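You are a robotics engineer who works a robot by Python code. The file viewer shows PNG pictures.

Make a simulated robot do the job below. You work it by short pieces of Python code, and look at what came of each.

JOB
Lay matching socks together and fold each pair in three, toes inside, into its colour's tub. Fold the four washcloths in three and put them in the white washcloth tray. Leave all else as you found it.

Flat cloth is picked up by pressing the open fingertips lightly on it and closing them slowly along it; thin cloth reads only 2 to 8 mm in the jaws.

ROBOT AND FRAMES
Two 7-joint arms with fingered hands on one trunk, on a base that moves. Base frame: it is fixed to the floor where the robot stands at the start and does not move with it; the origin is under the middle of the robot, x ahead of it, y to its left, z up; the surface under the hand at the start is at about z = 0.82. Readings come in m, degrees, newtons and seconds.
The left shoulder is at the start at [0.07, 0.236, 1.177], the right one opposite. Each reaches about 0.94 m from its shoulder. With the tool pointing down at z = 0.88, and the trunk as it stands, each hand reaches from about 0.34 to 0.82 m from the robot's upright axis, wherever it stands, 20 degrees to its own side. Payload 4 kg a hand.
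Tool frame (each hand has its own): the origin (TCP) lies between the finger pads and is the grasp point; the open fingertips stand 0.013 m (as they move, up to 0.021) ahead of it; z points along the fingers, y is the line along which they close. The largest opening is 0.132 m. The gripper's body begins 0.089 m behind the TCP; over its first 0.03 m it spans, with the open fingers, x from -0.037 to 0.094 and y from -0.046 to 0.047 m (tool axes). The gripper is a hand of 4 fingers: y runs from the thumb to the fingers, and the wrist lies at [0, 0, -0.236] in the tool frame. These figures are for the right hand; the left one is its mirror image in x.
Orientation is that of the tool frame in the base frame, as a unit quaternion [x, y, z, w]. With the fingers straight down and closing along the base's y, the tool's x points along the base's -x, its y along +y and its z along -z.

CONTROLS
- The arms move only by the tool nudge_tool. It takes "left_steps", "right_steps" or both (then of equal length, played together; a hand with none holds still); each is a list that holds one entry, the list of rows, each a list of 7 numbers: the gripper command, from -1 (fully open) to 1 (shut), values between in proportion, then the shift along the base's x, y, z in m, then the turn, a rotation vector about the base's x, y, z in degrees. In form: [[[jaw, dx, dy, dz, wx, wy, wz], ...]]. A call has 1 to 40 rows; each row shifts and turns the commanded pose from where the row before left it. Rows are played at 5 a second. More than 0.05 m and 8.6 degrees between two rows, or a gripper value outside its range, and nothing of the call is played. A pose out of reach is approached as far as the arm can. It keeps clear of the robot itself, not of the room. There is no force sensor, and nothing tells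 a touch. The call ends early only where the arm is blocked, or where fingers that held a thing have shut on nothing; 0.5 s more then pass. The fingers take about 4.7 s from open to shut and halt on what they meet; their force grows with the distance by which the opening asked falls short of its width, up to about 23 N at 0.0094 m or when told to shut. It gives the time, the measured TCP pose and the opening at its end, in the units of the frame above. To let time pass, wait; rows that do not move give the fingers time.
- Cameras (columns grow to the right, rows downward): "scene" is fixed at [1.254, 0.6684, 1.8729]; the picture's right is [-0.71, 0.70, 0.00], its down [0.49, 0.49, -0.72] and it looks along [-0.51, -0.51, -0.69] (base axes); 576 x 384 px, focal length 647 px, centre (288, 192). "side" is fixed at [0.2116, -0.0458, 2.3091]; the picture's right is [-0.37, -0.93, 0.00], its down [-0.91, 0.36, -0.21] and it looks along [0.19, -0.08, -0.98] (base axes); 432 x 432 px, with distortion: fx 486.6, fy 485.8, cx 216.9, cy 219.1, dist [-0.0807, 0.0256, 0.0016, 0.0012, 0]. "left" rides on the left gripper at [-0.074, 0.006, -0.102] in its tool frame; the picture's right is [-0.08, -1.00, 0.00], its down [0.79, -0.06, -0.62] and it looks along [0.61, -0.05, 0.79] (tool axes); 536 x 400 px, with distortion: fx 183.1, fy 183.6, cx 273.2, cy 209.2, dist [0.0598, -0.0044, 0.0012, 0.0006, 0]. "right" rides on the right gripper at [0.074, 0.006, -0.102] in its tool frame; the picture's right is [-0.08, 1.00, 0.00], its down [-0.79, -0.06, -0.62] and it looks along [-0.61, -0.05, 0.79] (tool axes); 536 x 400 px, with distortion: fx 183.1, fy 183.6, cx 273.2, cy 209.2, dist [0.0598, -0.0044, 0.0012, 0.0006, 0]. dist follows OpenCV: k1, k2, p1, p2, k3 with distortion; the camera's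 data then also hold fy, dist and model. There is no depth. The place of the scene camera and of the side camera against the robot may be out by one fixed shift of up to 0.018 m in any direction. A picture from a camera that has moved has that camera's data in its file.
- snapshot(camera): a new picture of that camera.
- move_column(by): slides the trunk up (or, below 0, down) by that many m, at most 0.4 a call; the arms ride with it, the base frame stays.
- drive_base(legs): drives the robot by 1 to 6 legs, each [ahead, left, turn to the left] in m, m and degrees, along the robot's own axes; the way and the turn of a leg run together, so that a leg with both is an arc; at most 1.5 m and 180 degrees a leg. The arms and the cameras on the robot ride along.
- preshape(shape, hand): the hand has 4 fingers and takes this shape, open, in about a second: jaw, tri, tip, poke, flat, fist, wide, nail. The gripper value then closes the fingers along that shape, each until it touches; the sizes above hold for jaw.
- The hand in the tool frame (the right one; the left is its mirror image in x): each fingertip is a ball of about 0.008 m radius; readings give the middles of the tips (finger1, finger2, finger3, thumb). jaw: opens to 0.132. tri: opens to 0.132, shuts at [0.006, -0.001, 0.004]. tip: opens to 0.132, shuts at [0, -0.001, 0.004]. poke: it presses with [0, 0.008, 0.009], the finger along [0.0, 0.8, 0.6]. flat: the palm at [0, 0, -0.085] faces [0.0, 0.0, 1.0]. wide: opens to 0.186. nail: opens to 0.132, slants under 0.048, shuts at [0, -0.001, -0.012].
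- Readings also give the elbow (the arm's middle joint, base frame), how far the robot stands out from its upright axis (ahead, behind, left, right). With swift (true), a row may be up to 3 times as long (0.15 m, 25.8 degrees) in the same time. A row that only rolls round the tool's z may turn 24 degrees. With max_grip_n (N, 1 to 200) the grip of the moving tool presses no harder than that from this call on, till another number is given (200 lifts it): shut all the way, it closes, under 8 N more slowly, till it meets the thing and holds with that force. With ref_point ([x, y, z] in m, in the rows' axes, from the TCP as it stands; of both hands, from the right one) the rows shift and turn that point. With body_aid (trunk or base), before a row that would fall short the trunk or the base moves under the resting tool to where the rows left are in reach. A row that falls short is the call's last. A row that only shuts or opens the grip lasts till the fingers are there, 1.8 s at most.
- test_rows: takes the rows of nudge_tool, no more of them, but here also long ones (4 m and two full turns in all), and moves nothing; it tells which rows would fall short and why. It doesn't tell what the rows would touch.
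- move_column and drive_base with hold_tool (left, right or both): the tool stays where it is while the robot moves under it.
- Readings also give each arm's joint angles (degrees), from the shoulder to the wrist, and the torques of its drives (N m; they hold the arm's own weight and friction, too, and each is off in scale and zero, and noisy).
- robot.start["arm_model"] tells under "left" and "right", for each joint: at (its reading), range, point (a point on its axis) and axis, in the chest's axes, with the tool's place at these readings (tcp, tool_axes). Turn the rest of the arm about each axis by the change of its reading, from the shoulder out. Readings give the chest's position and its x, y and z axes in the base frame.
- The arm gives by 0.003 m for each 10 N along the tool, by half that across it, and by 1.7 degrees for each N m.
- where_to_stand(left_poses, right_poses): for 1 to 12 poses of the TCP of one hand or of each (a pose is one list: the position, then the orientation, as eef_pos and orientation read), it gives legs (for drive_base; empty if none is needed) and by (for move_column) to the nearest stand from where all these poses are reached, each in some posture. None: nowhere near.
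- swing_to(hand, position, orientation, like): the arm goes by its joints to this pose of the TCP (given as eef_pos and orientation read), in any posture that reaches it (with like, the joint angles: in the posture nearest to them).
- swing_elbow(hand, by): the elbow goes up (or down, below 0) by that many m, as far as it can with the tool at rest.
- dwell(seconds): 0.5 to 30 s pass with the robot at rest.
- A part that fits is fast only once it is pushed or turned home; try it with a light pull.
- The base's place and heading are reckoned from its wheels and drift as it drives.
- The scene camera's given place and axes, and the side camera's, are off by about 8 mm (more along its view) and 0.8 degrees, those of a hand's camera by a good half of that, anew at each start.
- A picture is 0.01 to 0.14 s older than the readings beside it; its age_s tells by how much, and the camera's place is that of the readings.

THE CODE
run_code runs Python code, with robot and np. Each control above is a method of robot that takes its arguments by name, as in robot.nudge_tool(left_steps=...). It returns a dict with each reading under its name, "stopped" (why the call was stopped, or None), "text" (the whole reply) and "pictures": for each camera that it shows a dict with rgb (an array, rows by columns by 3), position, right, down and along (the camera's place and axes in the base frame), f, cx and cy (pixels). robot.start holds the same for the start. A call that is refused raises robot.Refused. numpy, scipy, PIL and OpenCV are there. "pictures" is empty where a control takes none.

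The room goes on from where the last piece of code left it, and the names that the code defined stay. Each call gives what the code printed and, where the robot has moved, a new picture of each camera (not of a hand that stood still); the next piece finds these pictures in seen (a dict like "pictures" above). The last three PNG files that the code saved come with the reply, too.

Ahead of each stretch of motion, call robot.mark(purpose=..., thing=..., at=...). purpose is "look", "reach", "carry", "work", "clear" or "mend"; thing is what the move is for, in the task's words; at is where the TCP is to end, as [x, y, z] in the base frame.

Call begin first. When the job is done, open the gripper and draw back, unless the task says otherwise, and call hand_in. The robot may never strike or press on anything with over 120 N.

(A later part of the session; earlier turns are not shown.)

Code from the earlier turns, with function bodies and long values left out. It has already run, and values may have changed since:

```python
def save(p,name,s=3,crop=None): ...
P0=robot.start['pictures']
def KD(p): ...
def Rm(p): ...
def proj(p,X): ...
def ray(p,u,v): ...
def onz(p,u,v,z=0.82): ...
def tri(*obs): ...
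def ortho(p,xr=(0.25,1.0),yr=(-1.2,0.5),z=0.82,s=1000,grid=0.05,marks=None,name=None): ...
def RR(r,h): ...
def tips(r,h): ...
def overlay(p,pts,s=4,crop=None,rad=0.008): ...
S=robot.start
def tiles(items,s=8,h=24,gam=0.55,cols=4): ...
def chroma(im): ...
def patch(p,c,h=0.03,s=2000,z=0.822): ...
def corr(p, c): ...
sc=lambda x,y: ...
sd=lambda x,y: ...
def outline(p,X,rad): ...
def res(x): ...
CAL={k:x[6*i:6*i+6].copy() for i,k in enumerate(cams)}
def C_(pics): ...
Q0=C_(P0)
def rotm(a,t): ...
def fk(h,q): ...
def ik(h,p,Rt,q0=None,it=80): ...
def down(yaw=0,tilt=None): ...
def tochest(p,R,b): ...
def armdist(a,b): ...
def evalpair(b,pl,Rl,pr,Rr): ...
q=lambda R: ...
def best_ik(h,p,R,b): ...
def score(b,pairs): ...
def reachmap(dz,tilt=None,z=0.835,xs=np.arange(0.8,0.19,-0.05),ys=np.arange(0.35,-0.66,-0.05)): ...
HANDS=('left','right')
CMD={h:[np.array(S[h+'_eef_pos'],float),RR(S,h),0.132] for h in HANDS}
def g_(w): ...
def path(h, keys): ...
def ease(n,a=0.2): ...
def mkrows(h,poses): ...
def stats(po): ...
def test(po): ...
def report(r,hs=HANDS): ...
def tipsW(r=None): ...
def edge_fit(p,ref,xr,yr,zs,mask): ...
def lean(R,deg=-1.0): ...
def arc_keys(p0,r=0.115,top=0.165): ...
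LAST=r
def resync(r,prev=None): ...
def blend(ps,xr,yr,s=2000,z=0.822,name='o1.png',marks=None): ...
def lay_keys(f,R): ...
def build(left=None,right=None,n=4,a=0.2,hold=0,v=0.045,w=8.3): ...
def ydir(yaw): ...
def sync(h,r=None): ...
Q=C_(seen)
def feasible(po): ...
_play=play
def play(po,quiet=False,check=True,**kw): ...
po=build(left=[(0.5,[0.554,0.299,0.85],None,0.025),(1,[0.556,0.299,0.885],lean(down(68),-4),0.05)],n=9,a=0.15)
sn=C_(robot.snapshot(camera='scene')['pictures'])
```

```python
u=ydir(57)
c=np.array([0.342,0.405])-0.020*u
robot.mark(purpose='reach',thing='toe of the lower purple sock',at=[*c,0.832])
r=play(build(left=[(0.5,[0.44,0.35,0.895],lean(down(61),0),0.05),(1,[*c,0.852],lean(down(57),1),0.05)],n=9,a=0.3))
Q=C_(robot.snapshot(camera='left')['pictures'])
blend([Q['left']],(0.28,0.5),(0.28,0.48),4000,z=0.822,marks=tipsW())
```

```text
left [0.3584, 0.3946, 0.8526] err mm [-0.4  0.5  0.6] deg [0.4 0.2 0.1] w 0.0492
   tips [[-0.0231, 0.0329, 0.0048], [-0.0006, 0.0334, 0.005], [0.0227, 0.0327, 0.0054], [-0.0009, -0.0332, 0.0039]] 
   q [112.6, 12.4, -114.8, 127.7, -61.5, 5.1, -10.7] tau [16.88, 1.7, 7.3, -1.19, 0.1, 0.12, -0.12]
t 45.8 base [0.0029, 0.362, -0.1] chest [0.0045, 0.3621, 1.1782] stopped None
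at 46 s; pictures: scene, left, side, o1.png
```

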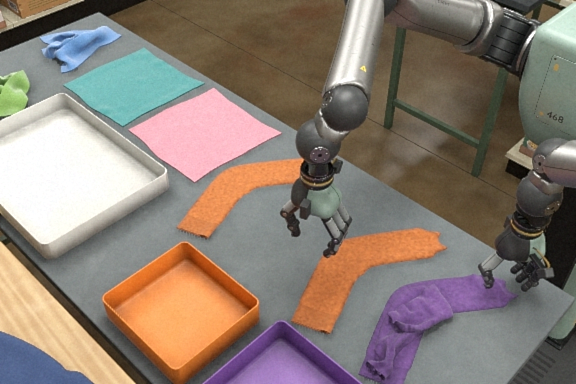

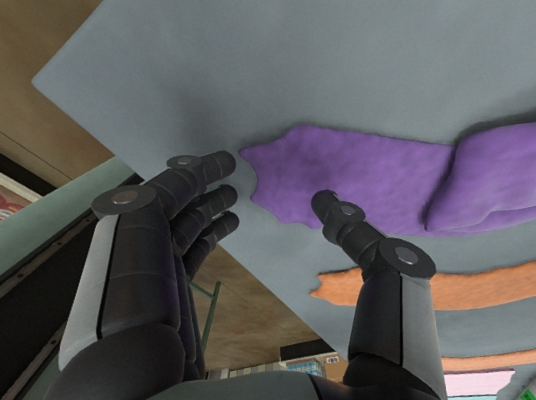

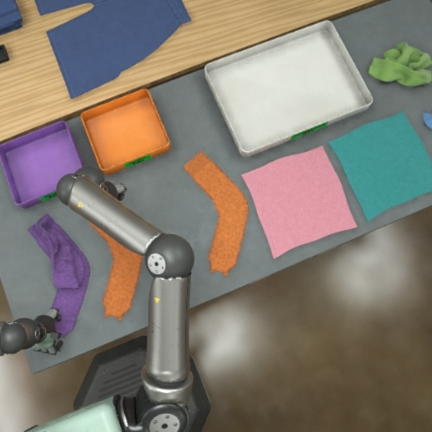

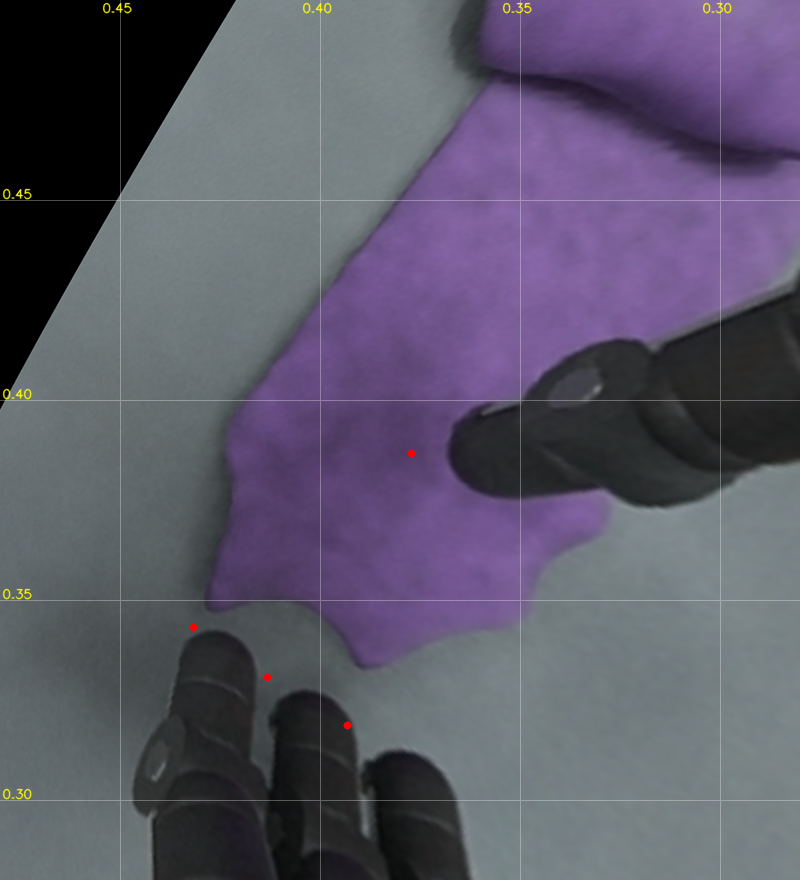

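```python
c=c-0.006*np.array([0.545,0.839])
R=lean(down(57),1.5)
r=play(build(left=[(1,[*c,0.8318],R,0.05)],n=4,a=0.3))
c2=c-0.018*u
r=play(build(left=[(1,[*c2,0.8298],lean(down(57),0),0.0)],n=10,a=0,hold=2))
sn=C_(robot.snapshot(camera='left')['pictures']); save(sn['left'],'a.png',3,(100,80,450,320))
```

```text
left [0.3547, 0.3901, 0.8338] err mm [-0.8  1.   2. ] deg [0.2 0.2 0.1] w 0.0494
   tips [[-0.0231, 0.0329, 0.0048], [-0.0006, 0.0334, 0.005], [0.0227, 0.0327, 0.0054], [-0.0009, -0.0332, 0.0039]] 
   q [110.8, 10.7, -116.8, 127.3, -59.8, 1.8, -10.1] tau [15.24, 2.09, 6.19, -0.35, 0.21, -0.2, -0.06]
t 46.9 base [0.0029, 0.362, -0.1] chest [0.0042, 0.3621, 1.1779] stopped None
left [0.3702, 0.3792, 0.8313] err mm [-0.4 -0.1  1.5] deg [-0.1  0.1  0.2] w 0.0099
   tips [[-0.0228, 0.0088, 0.0028], [-0.0002, 0.0117, 0.0037], [0.0237, 0.0101, 0.0031], [-0.0003, -0.0059, -0.0002]] 
   q [110.1, 9.3, -116.8, 122.4, -60.0, 4.7, -13.0] tau [16.81, 1.93, 7.18, -0.81, 0.23, -0.03, -0.09]
t 49.7 base [0.0029, 0.362, -0.1] chest [0.0043, 0.3621, 1.1778] stopped None
at 50 s; pictures: scene, left, side, a.png
```

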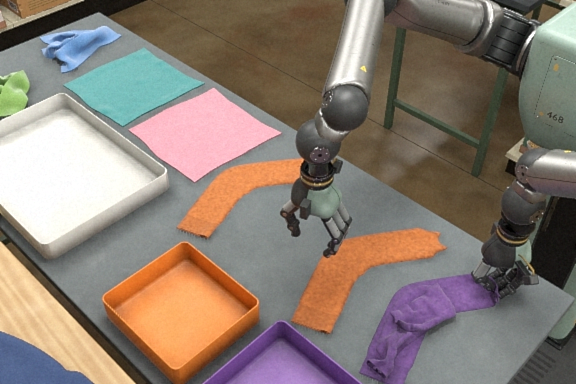

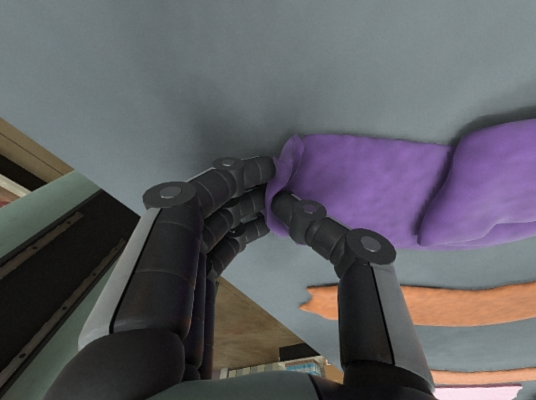

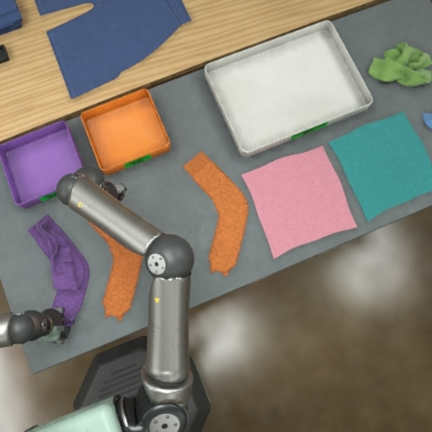

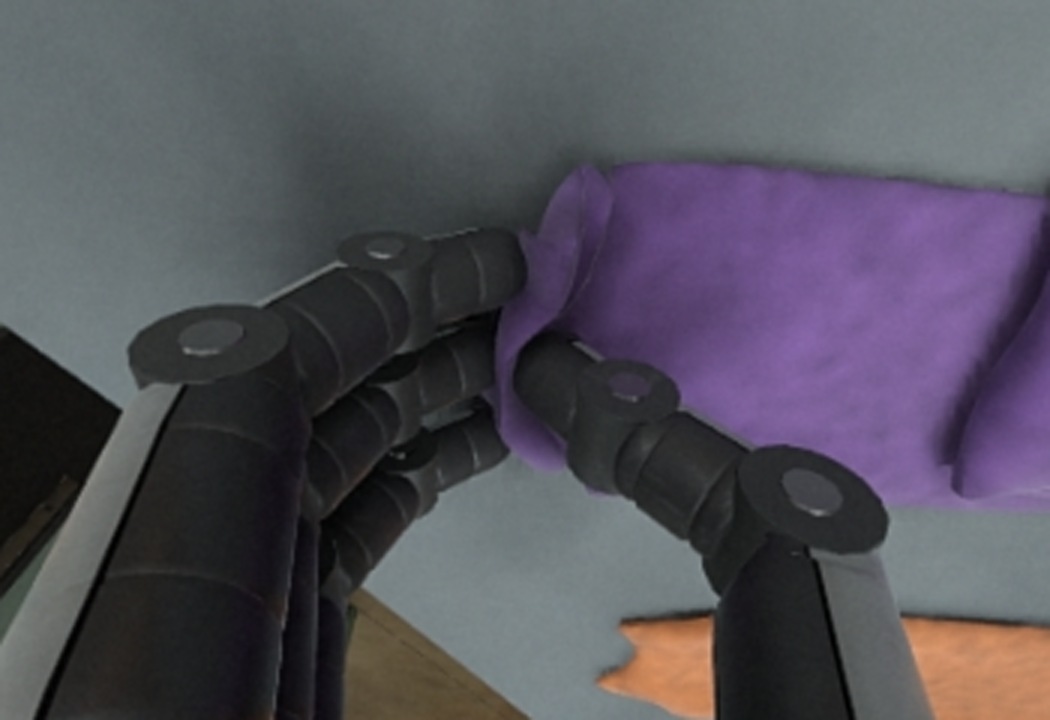

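```python
robot.mark(purpose='work',thing='fold the lower purple toe in',at=[0.545,0.302,0.856])
po=build(left=[(0.22,[0.385,0.372,0.875],lean(down(59),0),None),(0.5,[0.445,0.342,0.915],lean(down(63),-5),None),(0.78,[0.515,0.313,0.895],lean(down(68),-10),None),(1,[0.546,0.301,0.856],lean(down(70),-9),None)],n=14,a=0.2)
r=play(po)
sn=C_(robot.snapshot(camera='left')['pictures']); save(sn['left'],'a.png',3,(100,80,450,320))
sn=C_(robot.snapshot(camera='scene')['pictures']); save(sn['scene'],'c.png',6,(346,200,556,370))
```

```text
left [0.5454, 0.3009, 0.8565] err mm [-0.6 -0.1  0.5] deg [ 0.1  0.2 -0. ] w 0.0042
   tips [[-0.0225, 0.0045, 0.0027], [-0.0003, 0.014, 0.005], [0.0235, 0.0044, 0.0033], [0.0005, -0.0043, 0.001]] 
   q [107.4, -13.0, -126.1, 63.2, -66.1, 40.1, -33.9] tau [21.96, 4.24, 5.7, -3.63, -0.04, 0.08, -0.05]
t 53.6 base [0.0029, 0.362, -0.1] chest [0.005, 0.3613, 1.1772] stopped None
at 54 s; pictures: scene, left, side, a.png, c.png
```

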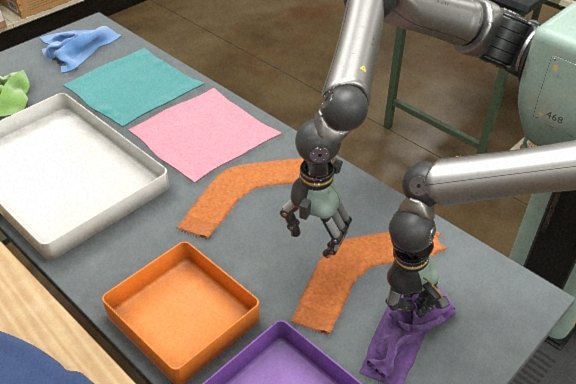

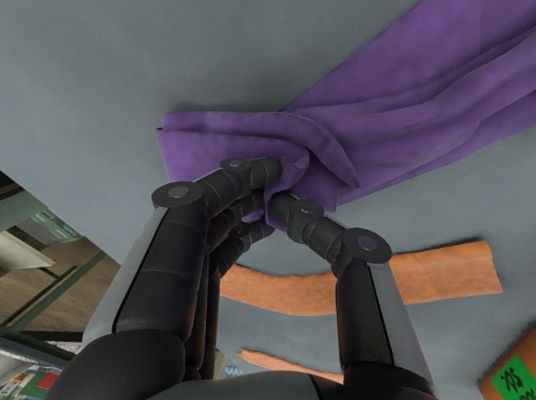

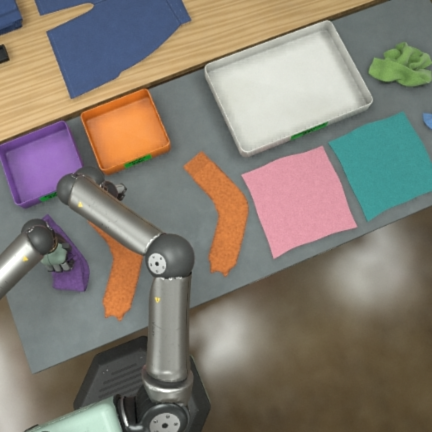

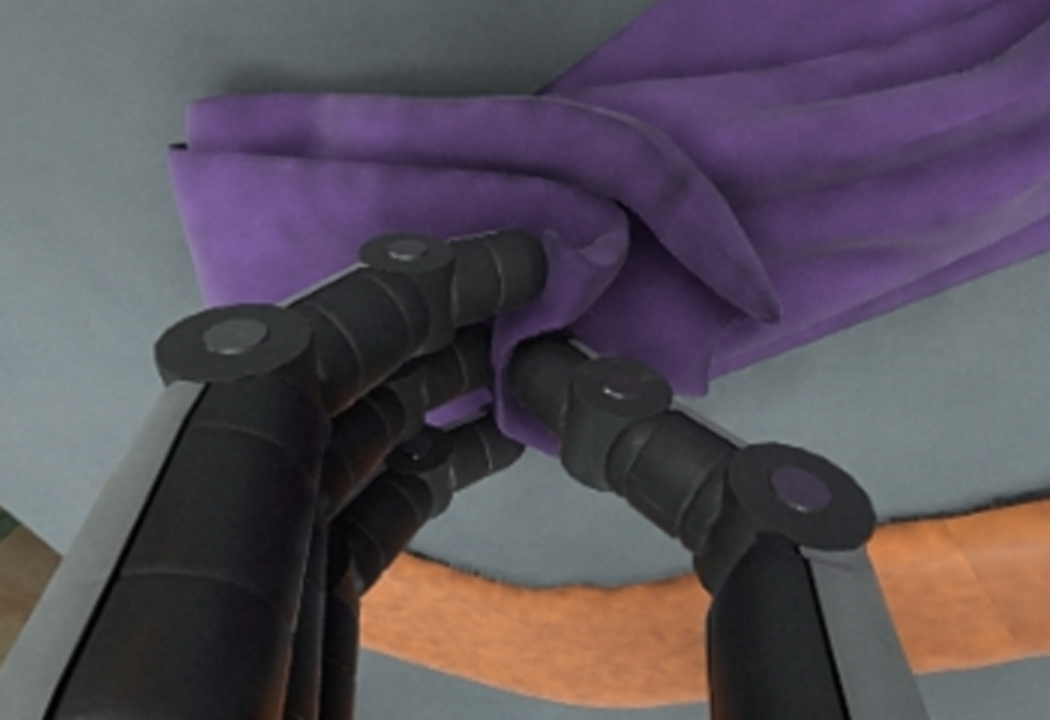

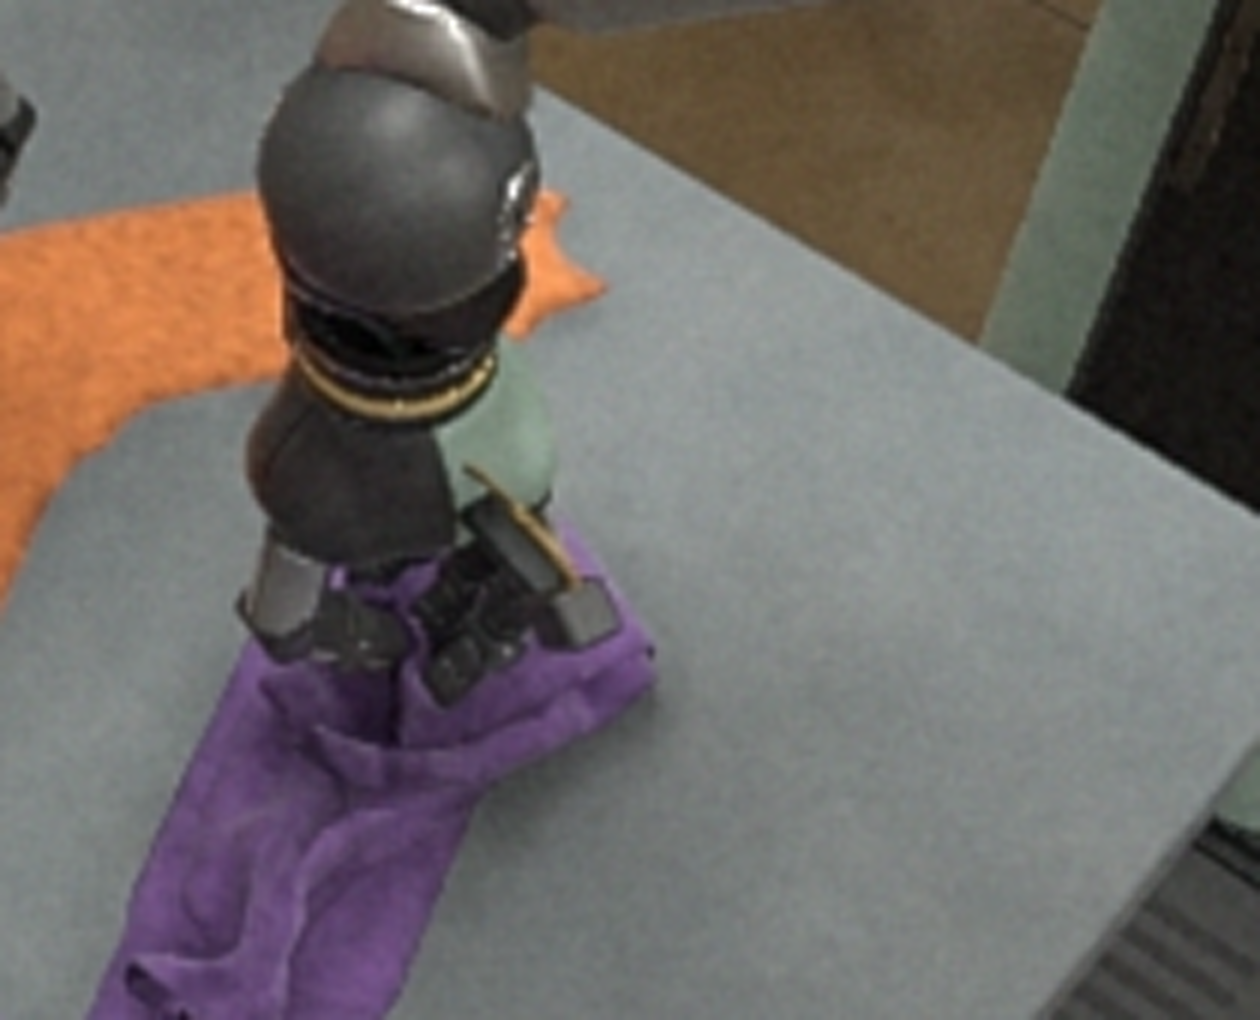

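```python
po=build(left=[(0.5,[0.553,0.299,0.855],None,0.025),(1,[0.556,0.302,0.89],lean(down(68),-4),0.045)],n=9,a=0.15)
r=play(po,quiet=True)
def toolcam(h):
    p=corr(P0[h],CAL[h]); R=RR(S,h).inv(); q=dict(p)
    q['position']=R.apply(p['position']-np.array(S[h+'_eef_pos']))
    for k in('right','down','along'): q[k]=R.apply(p[k])
    return q
TC={h:toolcam(h) for h in HANDS}
def onx(p,u,v,x):
    d=ray(p,u,v);o=p['position'];return np.round(o+d*(x-o[0])/d[0],4)
print('opening .044: finger joints',onx(TC['right'],362,152,0.032),onx(TC['right'],430,185,0.033),'disc outer',onx(TC['right'],468,194,0.033))
print('thumb joints',onx(TC['right'],204,206,0.01),onx(TC['right'],143,248,0.011),onx(TC['right'],114,260,0.011))
Qs=C_(robot.snapshot(camera='scene')['pictures'])
for nm,(a,b) in {'orange tub near-left rim':((775/3,905/3),(305/3,505/3)),'orange near-right':((553/3,727/3),(508/3,432/3)),'orange far-left':((528/3,1108/3),(245/3,345/3)),'purple near-right':((845/3,962/3),(262/3,525/3)),'tray near-left':((500/3,510/3),(735/3,452/3)),'tray near-right':((185/3,280/3),(1115/3,300/3)),'tray far-left':((135/3,735/3),(615/3,200/3))}.items():
    print(nm,*[np.round(v,3) for v in tri((Q0['scene'],*a),(Q0['side'],*b))])
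b=(0,0.362,0,0)
for h in HANDS:
  for p,yaw in(([0.68,0.338,0.833],-70),([0.58,0.315,0.92],-80),([0.48,0.325,0.86],-85),([0.68,0.338,0.833],110),([0.48,0.325,0.86],80)):
    q0=np.radians(LAST[h+'_joint angles']); q0[6]=np.radians({'left':(-150 if yaw<0 else 0),'right':(130 if yaw<0 else -40)}[h])
    o=ik(h,*tochest(p,down(yaw),b),q0=q0); print(h,p,yaw,round(o[1],4),round(o[2]),np.round(np.degrees(o[0])))
```

```text
opening .044: finger joints [ 0.032   0.0425 -0.0128] [ 0.033   0.0508 -0.046 ] disc outer [ 0.033   0.0569 -0.0518]
thumb joints [ 0.01   -0.0385 -0.0185] [ 0.011  -0.0544 -0.0472] [ 0.011  -0.0624 -0.0525]
orange tub near-left rim [0.763 0.096 0.883] [0.002 0.002]
orange near-right [ 0.764 -0.127  0.874] [0.001 0.001]
orange far-left [0.96  0.098 0.875] [0.002 0.002]
purple near-right [0.76  0.149 0.873] [0.007 0.007]
tray near-left [ 0.653 -0.335  0.876] [0.002 0.002]
tray near-right [ 0.664 -0.785  0.874] [0.002 0.002]
tray far-left [ 0.973 -0.329  0.87 ] [0.003 0.003]
left [0.68, 0.338, 0.833] -70 0.0532 0 [ 100.  -20. -147.   37.  -44.   55. -172.]
left [0.58, 0.315, 0.92] -80 0.0 1 [ 122.  -10. -136.   75.  -46.   43. -171.]
left [0.48, 0.325, 0.86] -85 0.0 5 [ 117.   -2. -125.   97.  -52.   23. -167.]
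left [0.68, 0.338, 0.833] 110 0.0244 0 [  97.  -21. -147.   30.  -54.   55.   -4.]
left [0.48, 0.325, 0.86] 80 0.0 22 [ 111.    1. -117.   96.  -62.   19.   -6.]
right [0.68, 0.338, 0.833] -70 0.0 10 [  98.  -13. -137.   35.  -64.   43.  125.]
right [0.58, 0.315, 0.92] -80 0.0 15 [ 114.    9. -119.   81.  -69.   27.  152.]
right [0.48, 0.325, 0.86] -85 0.0027 0 [ 107.   15. -112.  103.  -70.   12.  172.]
right [0.68, 0.338, 0.833] 110 0.0 8 [  99.  -12. -139.   38.  -61.   44.  -52.]
right [0.48, 0.325, 0.86] 80 0.0 22 [ 112.   13. -119.  104.  -62.   15.   10.]
at 56 s; pictures: scene, left, side
```

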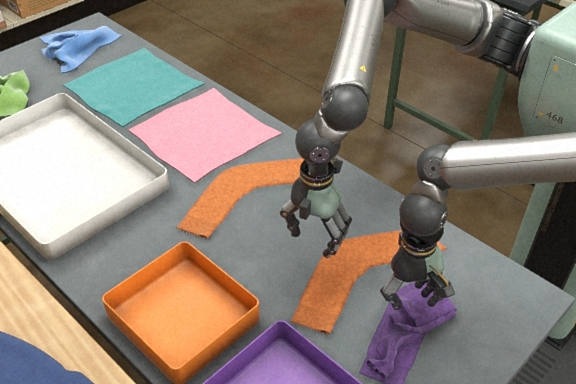

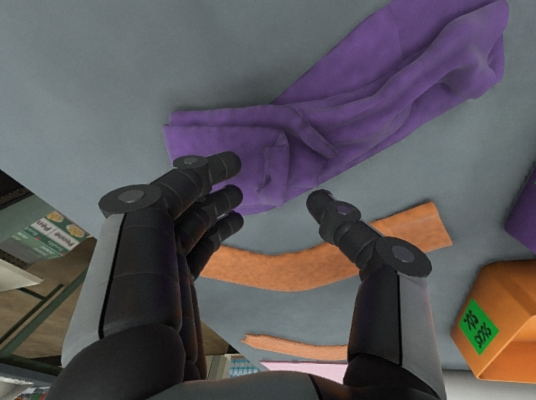

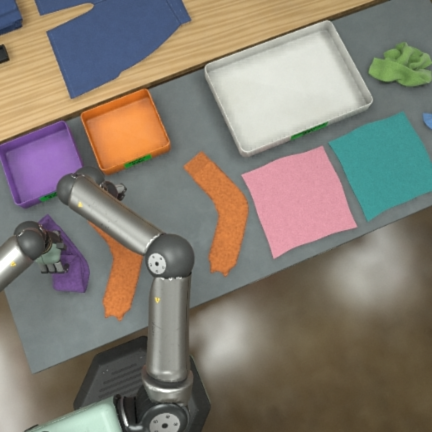

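```python
uc=ydir(-72); cend=np.array([0.702,0.338])
c=cend+0.009*uc-0.033*uc
po=build(left=[(0.45,[0.50,0.45,0.95],lean(down(62),0),0.05),(1,[0.42,0.56,0.96],down(53),0.05)],
         right=[(0.45,[0.635,0.17,0.96],down(-22),0.05),(0.85,[c[0]-0.008,c[1]-0.02,0.90],down(-62),0.05),(1,[*c,0.872],lean(down(-72),2),0.05)],n=16,a=0.15)
stats(po)
robot.mark(purpose='reach',thing='cuffs of the purple pair',at=[*c,0.835])
r=play(po)
Q=C_({k:robot.snapshot(camera=k)['pictures'][k] for k in('right','scene')})
blend([Q['right'],Q['scene']],(0.56,0.80),(0.22,0.44),3600,z=0.823,marks=tipsW())
save(Q['right'],'a.png',3,(60,40,500,320))
```

```text
left 16 rows, max step 0.031 m 1.2 deg
right 16 rows, max step 0.034 m 7.3 deg
left [0.4195, 0.5596, 0.9602] err mm [-0.5 -0.4  0.2] deg [0.2 0.4 0.1] w 0.0486
   tips [[-0.0226, 0.0317, 0.0051], [0.0005, 0.0318, 0.0042], [0.0222, 0.0324, 0.0045], [0.0003, -0.0339, 0.0032]] 
   q [133.7, 40.4, -124.1, 129.1, -67.3, 22.9, -43.4] tau [15.37, -2.33, 6.93, -2.39, 0.0, 0.1, -0.1]
right [0.6785, 0.3292, 0.8724] err mm [-0.7 -1.4  0.4] deg [-0.1  0.  -0. ] w 0.0508
   tips [[0.0229, 0.0334, 0.0063], [0.0001, 0.0336, 0.005], [-0.0234, 0.035, 0.0047], [-0.0002, -0.0348, 0.0034]] 
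   q [100.3, -13.5, -136.9, 32.6, -70.6, 47.2, 121.3] tau [22.66, 0.58, 2.63, -4.43, 0.01, -0.18, -0.14]
t 60.3 base [0.0029, 0.362, -0.1] chest [0.0045, 0.3638, 1.1772] stopped None
at 60 s; pictures: scene, right, left, side, o1.png, a.png
```

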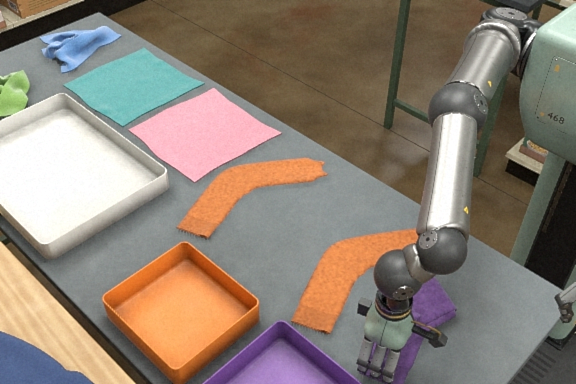

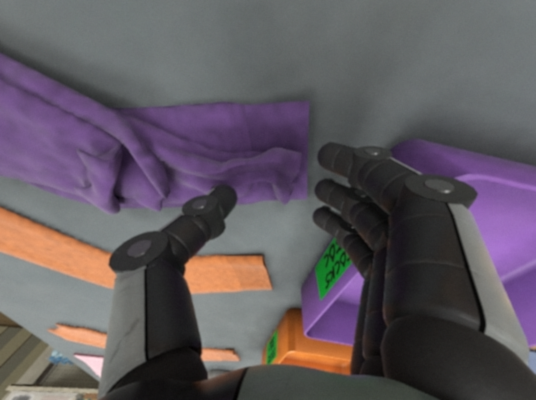

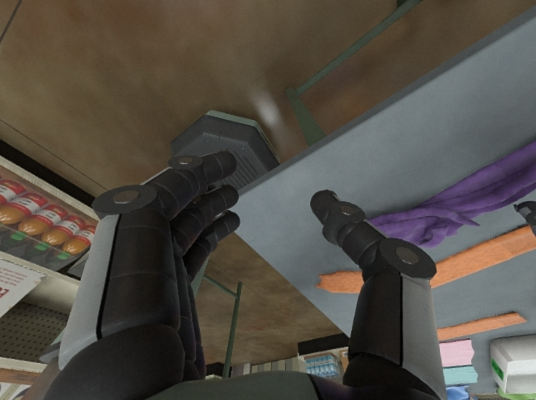

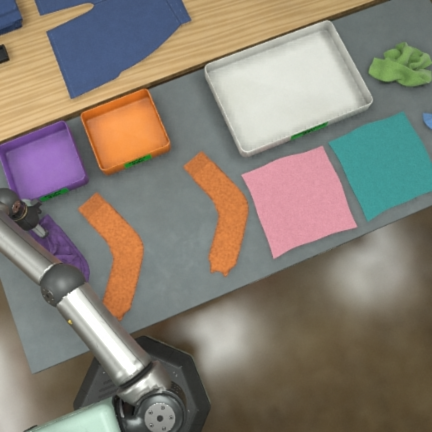

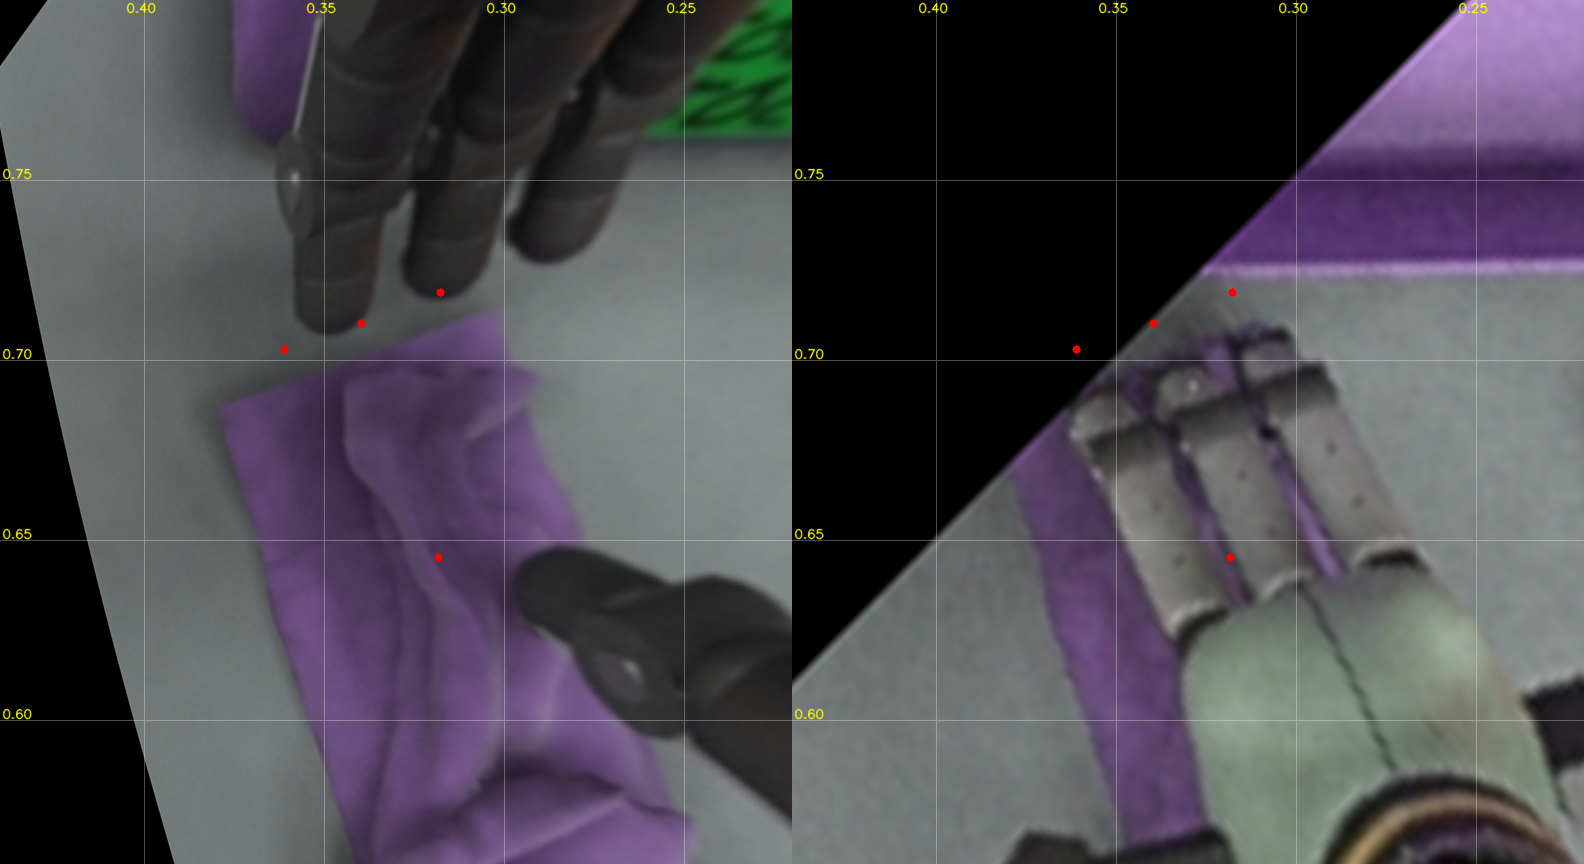

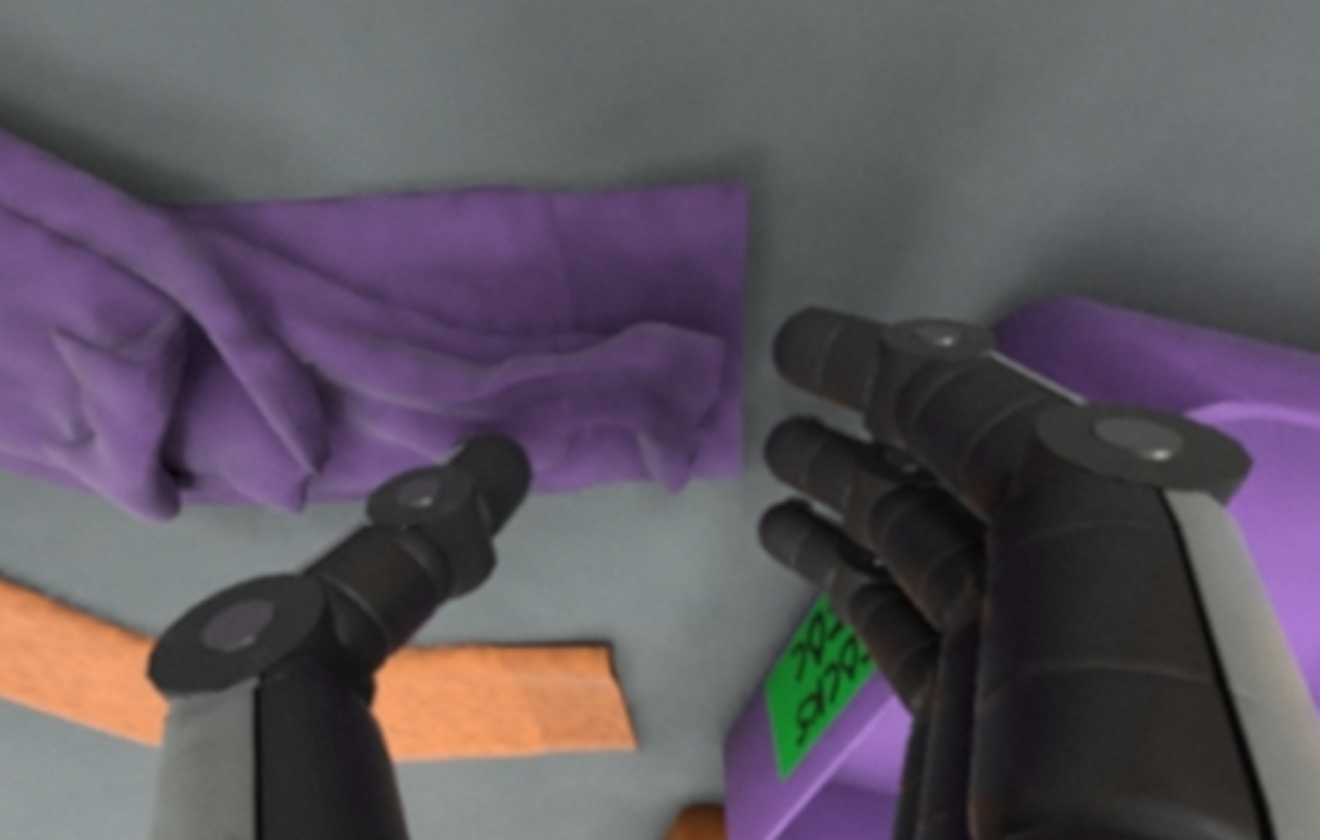

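```python
c=CMD['right'][0][:2]-0.001*uc
R=lean(down(-72),3.5)
r=play(build(right=[(1,[*c,0.8345],R,0.05)],n=5,a=0.3))
c2=c-0.020*uc
r=play(build(right=[(1,[*c2,0.8312],lean(down(-72),4),0.0)],n=10,a=0,hold=2))
sn=C_(robot.snapshot(camera='right')['pictures']); save(sn['right'],'a.png',3,(100,80,450,320))
```

```text
right [0.6786, 0.3292, 0.8393] err mm [ 0.4 -1.1  4.8] deg [ 0.  -0.3 -0.1] w 0.0499
   tips [[0.0226, 0.0317, 0.0046], [0.0003, 0.0317, 0.0046], [-0.0225, 0.0318, 0.0052], [-0.0002, -0.0348, 0.0034]] 
   q [97.3, -15.4, -144.7, 31.0, -63.3, 52.4, 126.4] tau [17.62, 0.43, 2.45, -2.83, 0.3, -0.32, -0.17]
t 61.8 base [0.0029, 0.3619, -0.1] chest [0.0033, 0.3642, 1.1768] stopped None
right [0.6601, 0.3232, 0.837] err mm [ 0.9 -0.9  5.8] deg [ 0.  -0.4 -0.2] w 0.008
   tips [[0.023, 0.0055, 0.0028], [-0.0003, 0.0141, 0.005], [-0.0237, 0.0015, 0.0004], [0.0002, -0.005, -0.0013]] 
   q [99.7, -9.4, -134.0, 41.9, -67.0, 41.5, 126.7] tau [15.29, 0.48, 2.85, -0.79, -0.62, 0.23, -0.12]
t 64.8 base [0.0029, 0.362, -0.1] chest [0.0038, 0.3646, 1.1767] stopped None
at 65 s; pictures: scene, right, side, a.png
```

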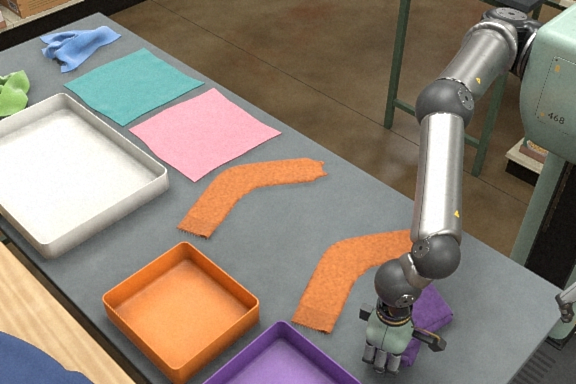

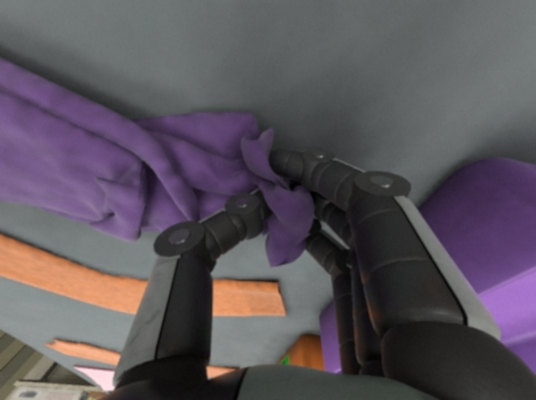

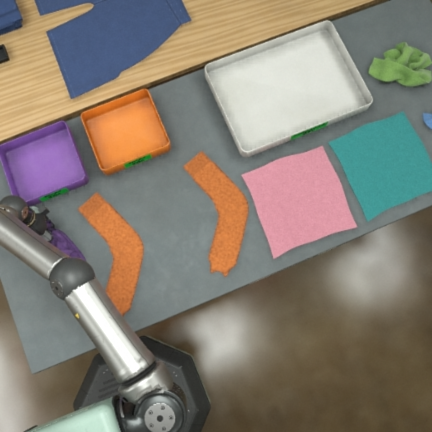

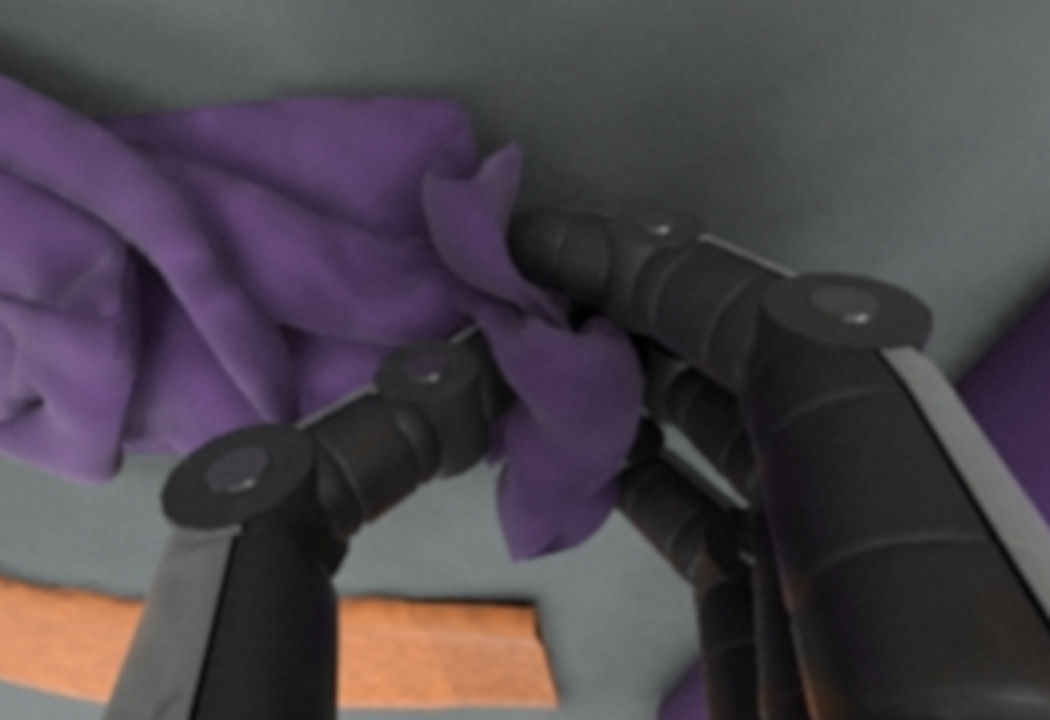

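```python
robot.mark(purpose='work',thing='fold the purple cuffs over the toes',at=[0.512,0.313,0.862])
po=build(right=[(0.22,[0.648,0.320,0.868],lean(down(-73),0),None),(0.52,[0.595,0.312,0.899],lean(down(-76),-12),None),(0.8,[0.538,0.311,0.887],lean(down(-78),-24),None),(1,[0.512,0.313,0.862],lean(down(-78),-30),None)],n=14,a=0.2)
r=play(po)
sn=C_(robot.snapshot(camera='right')['pictures']); save(sn['right'],'a.png',3,(100,80,500,320))
sn=C_(robot.snapshot(camera='scene')['pictures']); save(sn['scene'],'c.png',6,(326,214,536,384))
```

```text
right [0.5104, 0.3124, 0.8632] err mm [-1.6 -0.6  1.2] deg [-0.  -0.  -0.1] w 0.0012
   tips [[0.0224, 0.0038, 0.0043], [-0.0008, 0.0156, 0.0074], [-0.023, -0.0022, 0.0009], [-0.0004, -0.004, -0.0004]] 
   q [91.9, 25.7, -98.1, 122.4, -79.7, -32.5, 173.4] tau [15.64, -0.9, 7.99, 0.95, 0.29, -0.67, -0.21]
t 68.8 base [0.0029, 0.362, -0.1] chest [0.0037, 0.3635, 1.1765] stopped None
at 69 s; pictures: scene, right, side, a.png, c.png
```

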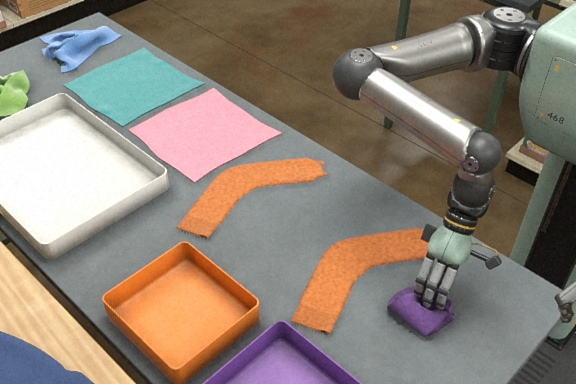

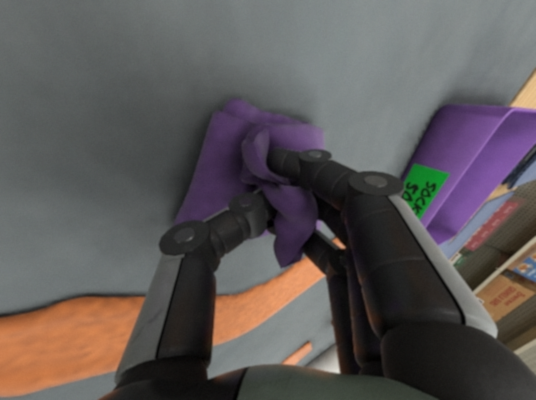

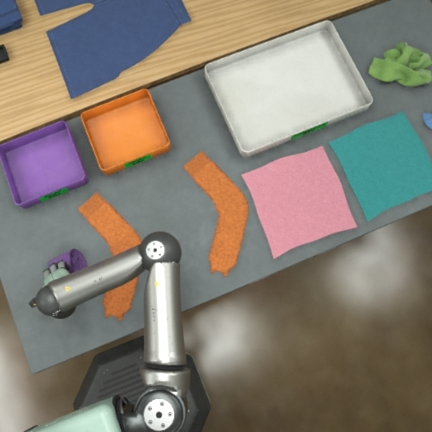

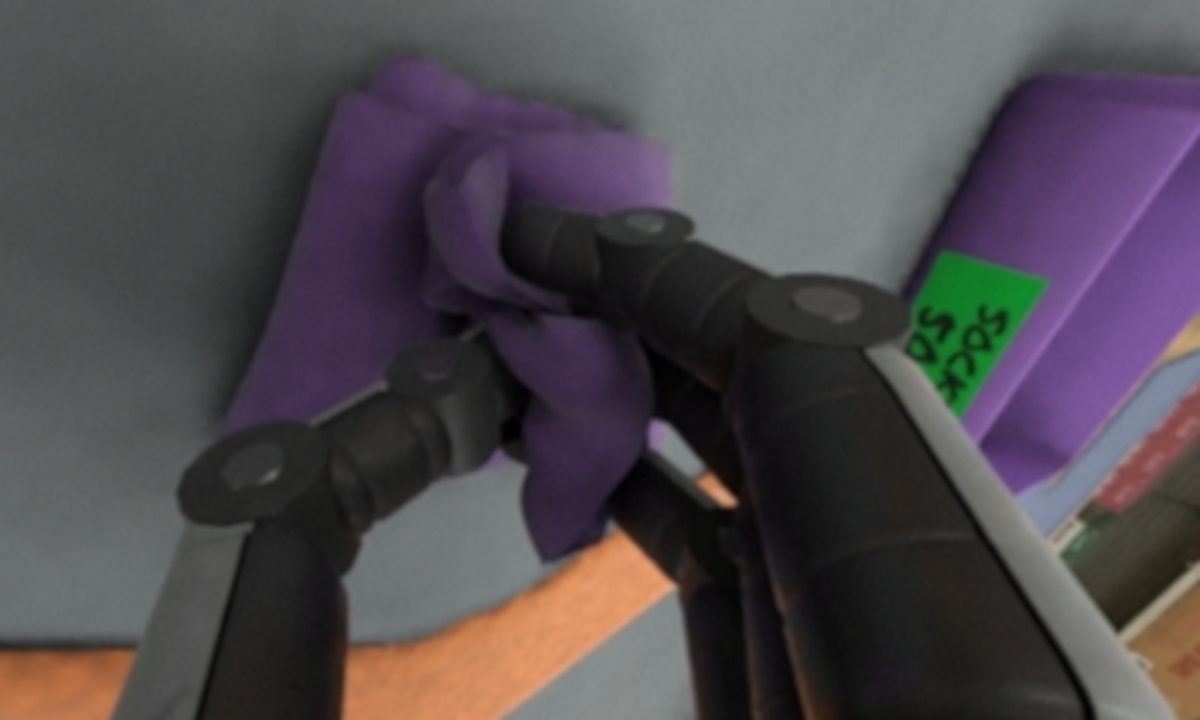

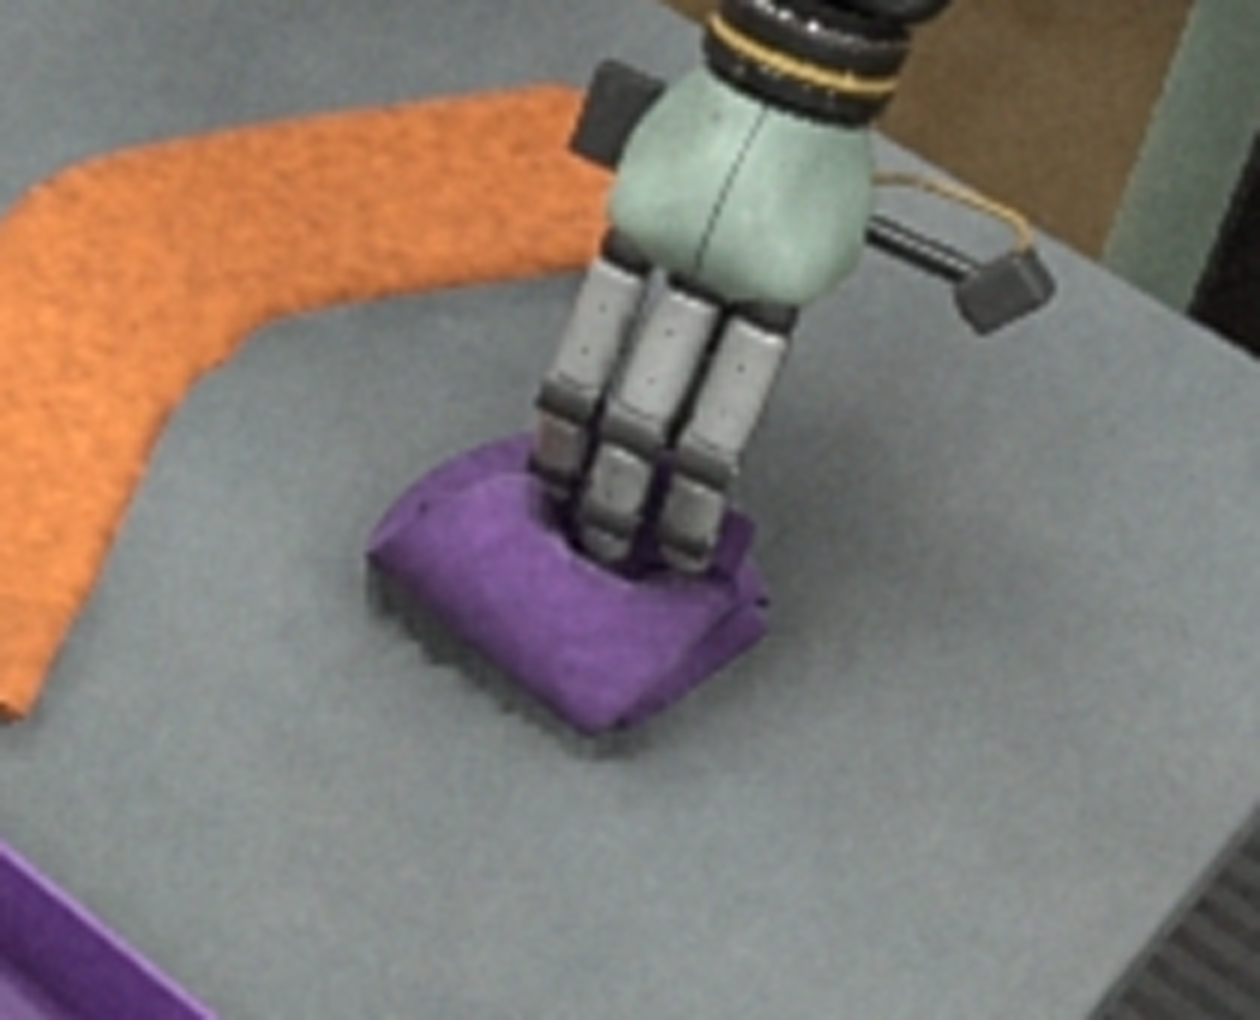

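```python
po=build(right=[(0.35,[0.497,0.313,0.864],lean(down(-74),-18),0.025),(0.7,[0.455,0.313,0.862],lean(down(-68),-10),0.04),(1,[0.45,0.31,0.905],lean(down(-55),-3),0.06)],n=14,a=0.15)
r=play(po)
Q=C_({k:robot.snapshot(camera=k)['pictures'][k] for k in('right','scene','left','side')})
save(Q['right'],'a.png',3,(100,40,536,320)); save(Q['scene'],'c.png',6,(326,214,536,384)); save(Q['left'],'d.png',3,(250,100,536,320))
```

```text
right [0.4489, 0.3093, 0.9056] err mm [-1.1 -0.7  0.6] deg [-0.2 -0.3 -0. ] w 0.0575
   tips [[0.0233, 0.0373, 0.0062], [0.0003, 0.0369, 0.0047], [-0.0232, 0.037, 0.0047], [-0.0002, -0.0379, 0.004]] 
   q [111.1, 21.3, -106.9, 116.2, -71.9, 10.7, 149.1] tau [15.99, -0.43, 8.28, -1.43, 0.19, -0.31, -0.1]
t 72.1 base [0.0029, 0.362, -0.1] chest [0.0039, 0.3636, 1.1781] stopped None
at 72 s; pictures: scene, right, side, a.png, c.png, d.png
```

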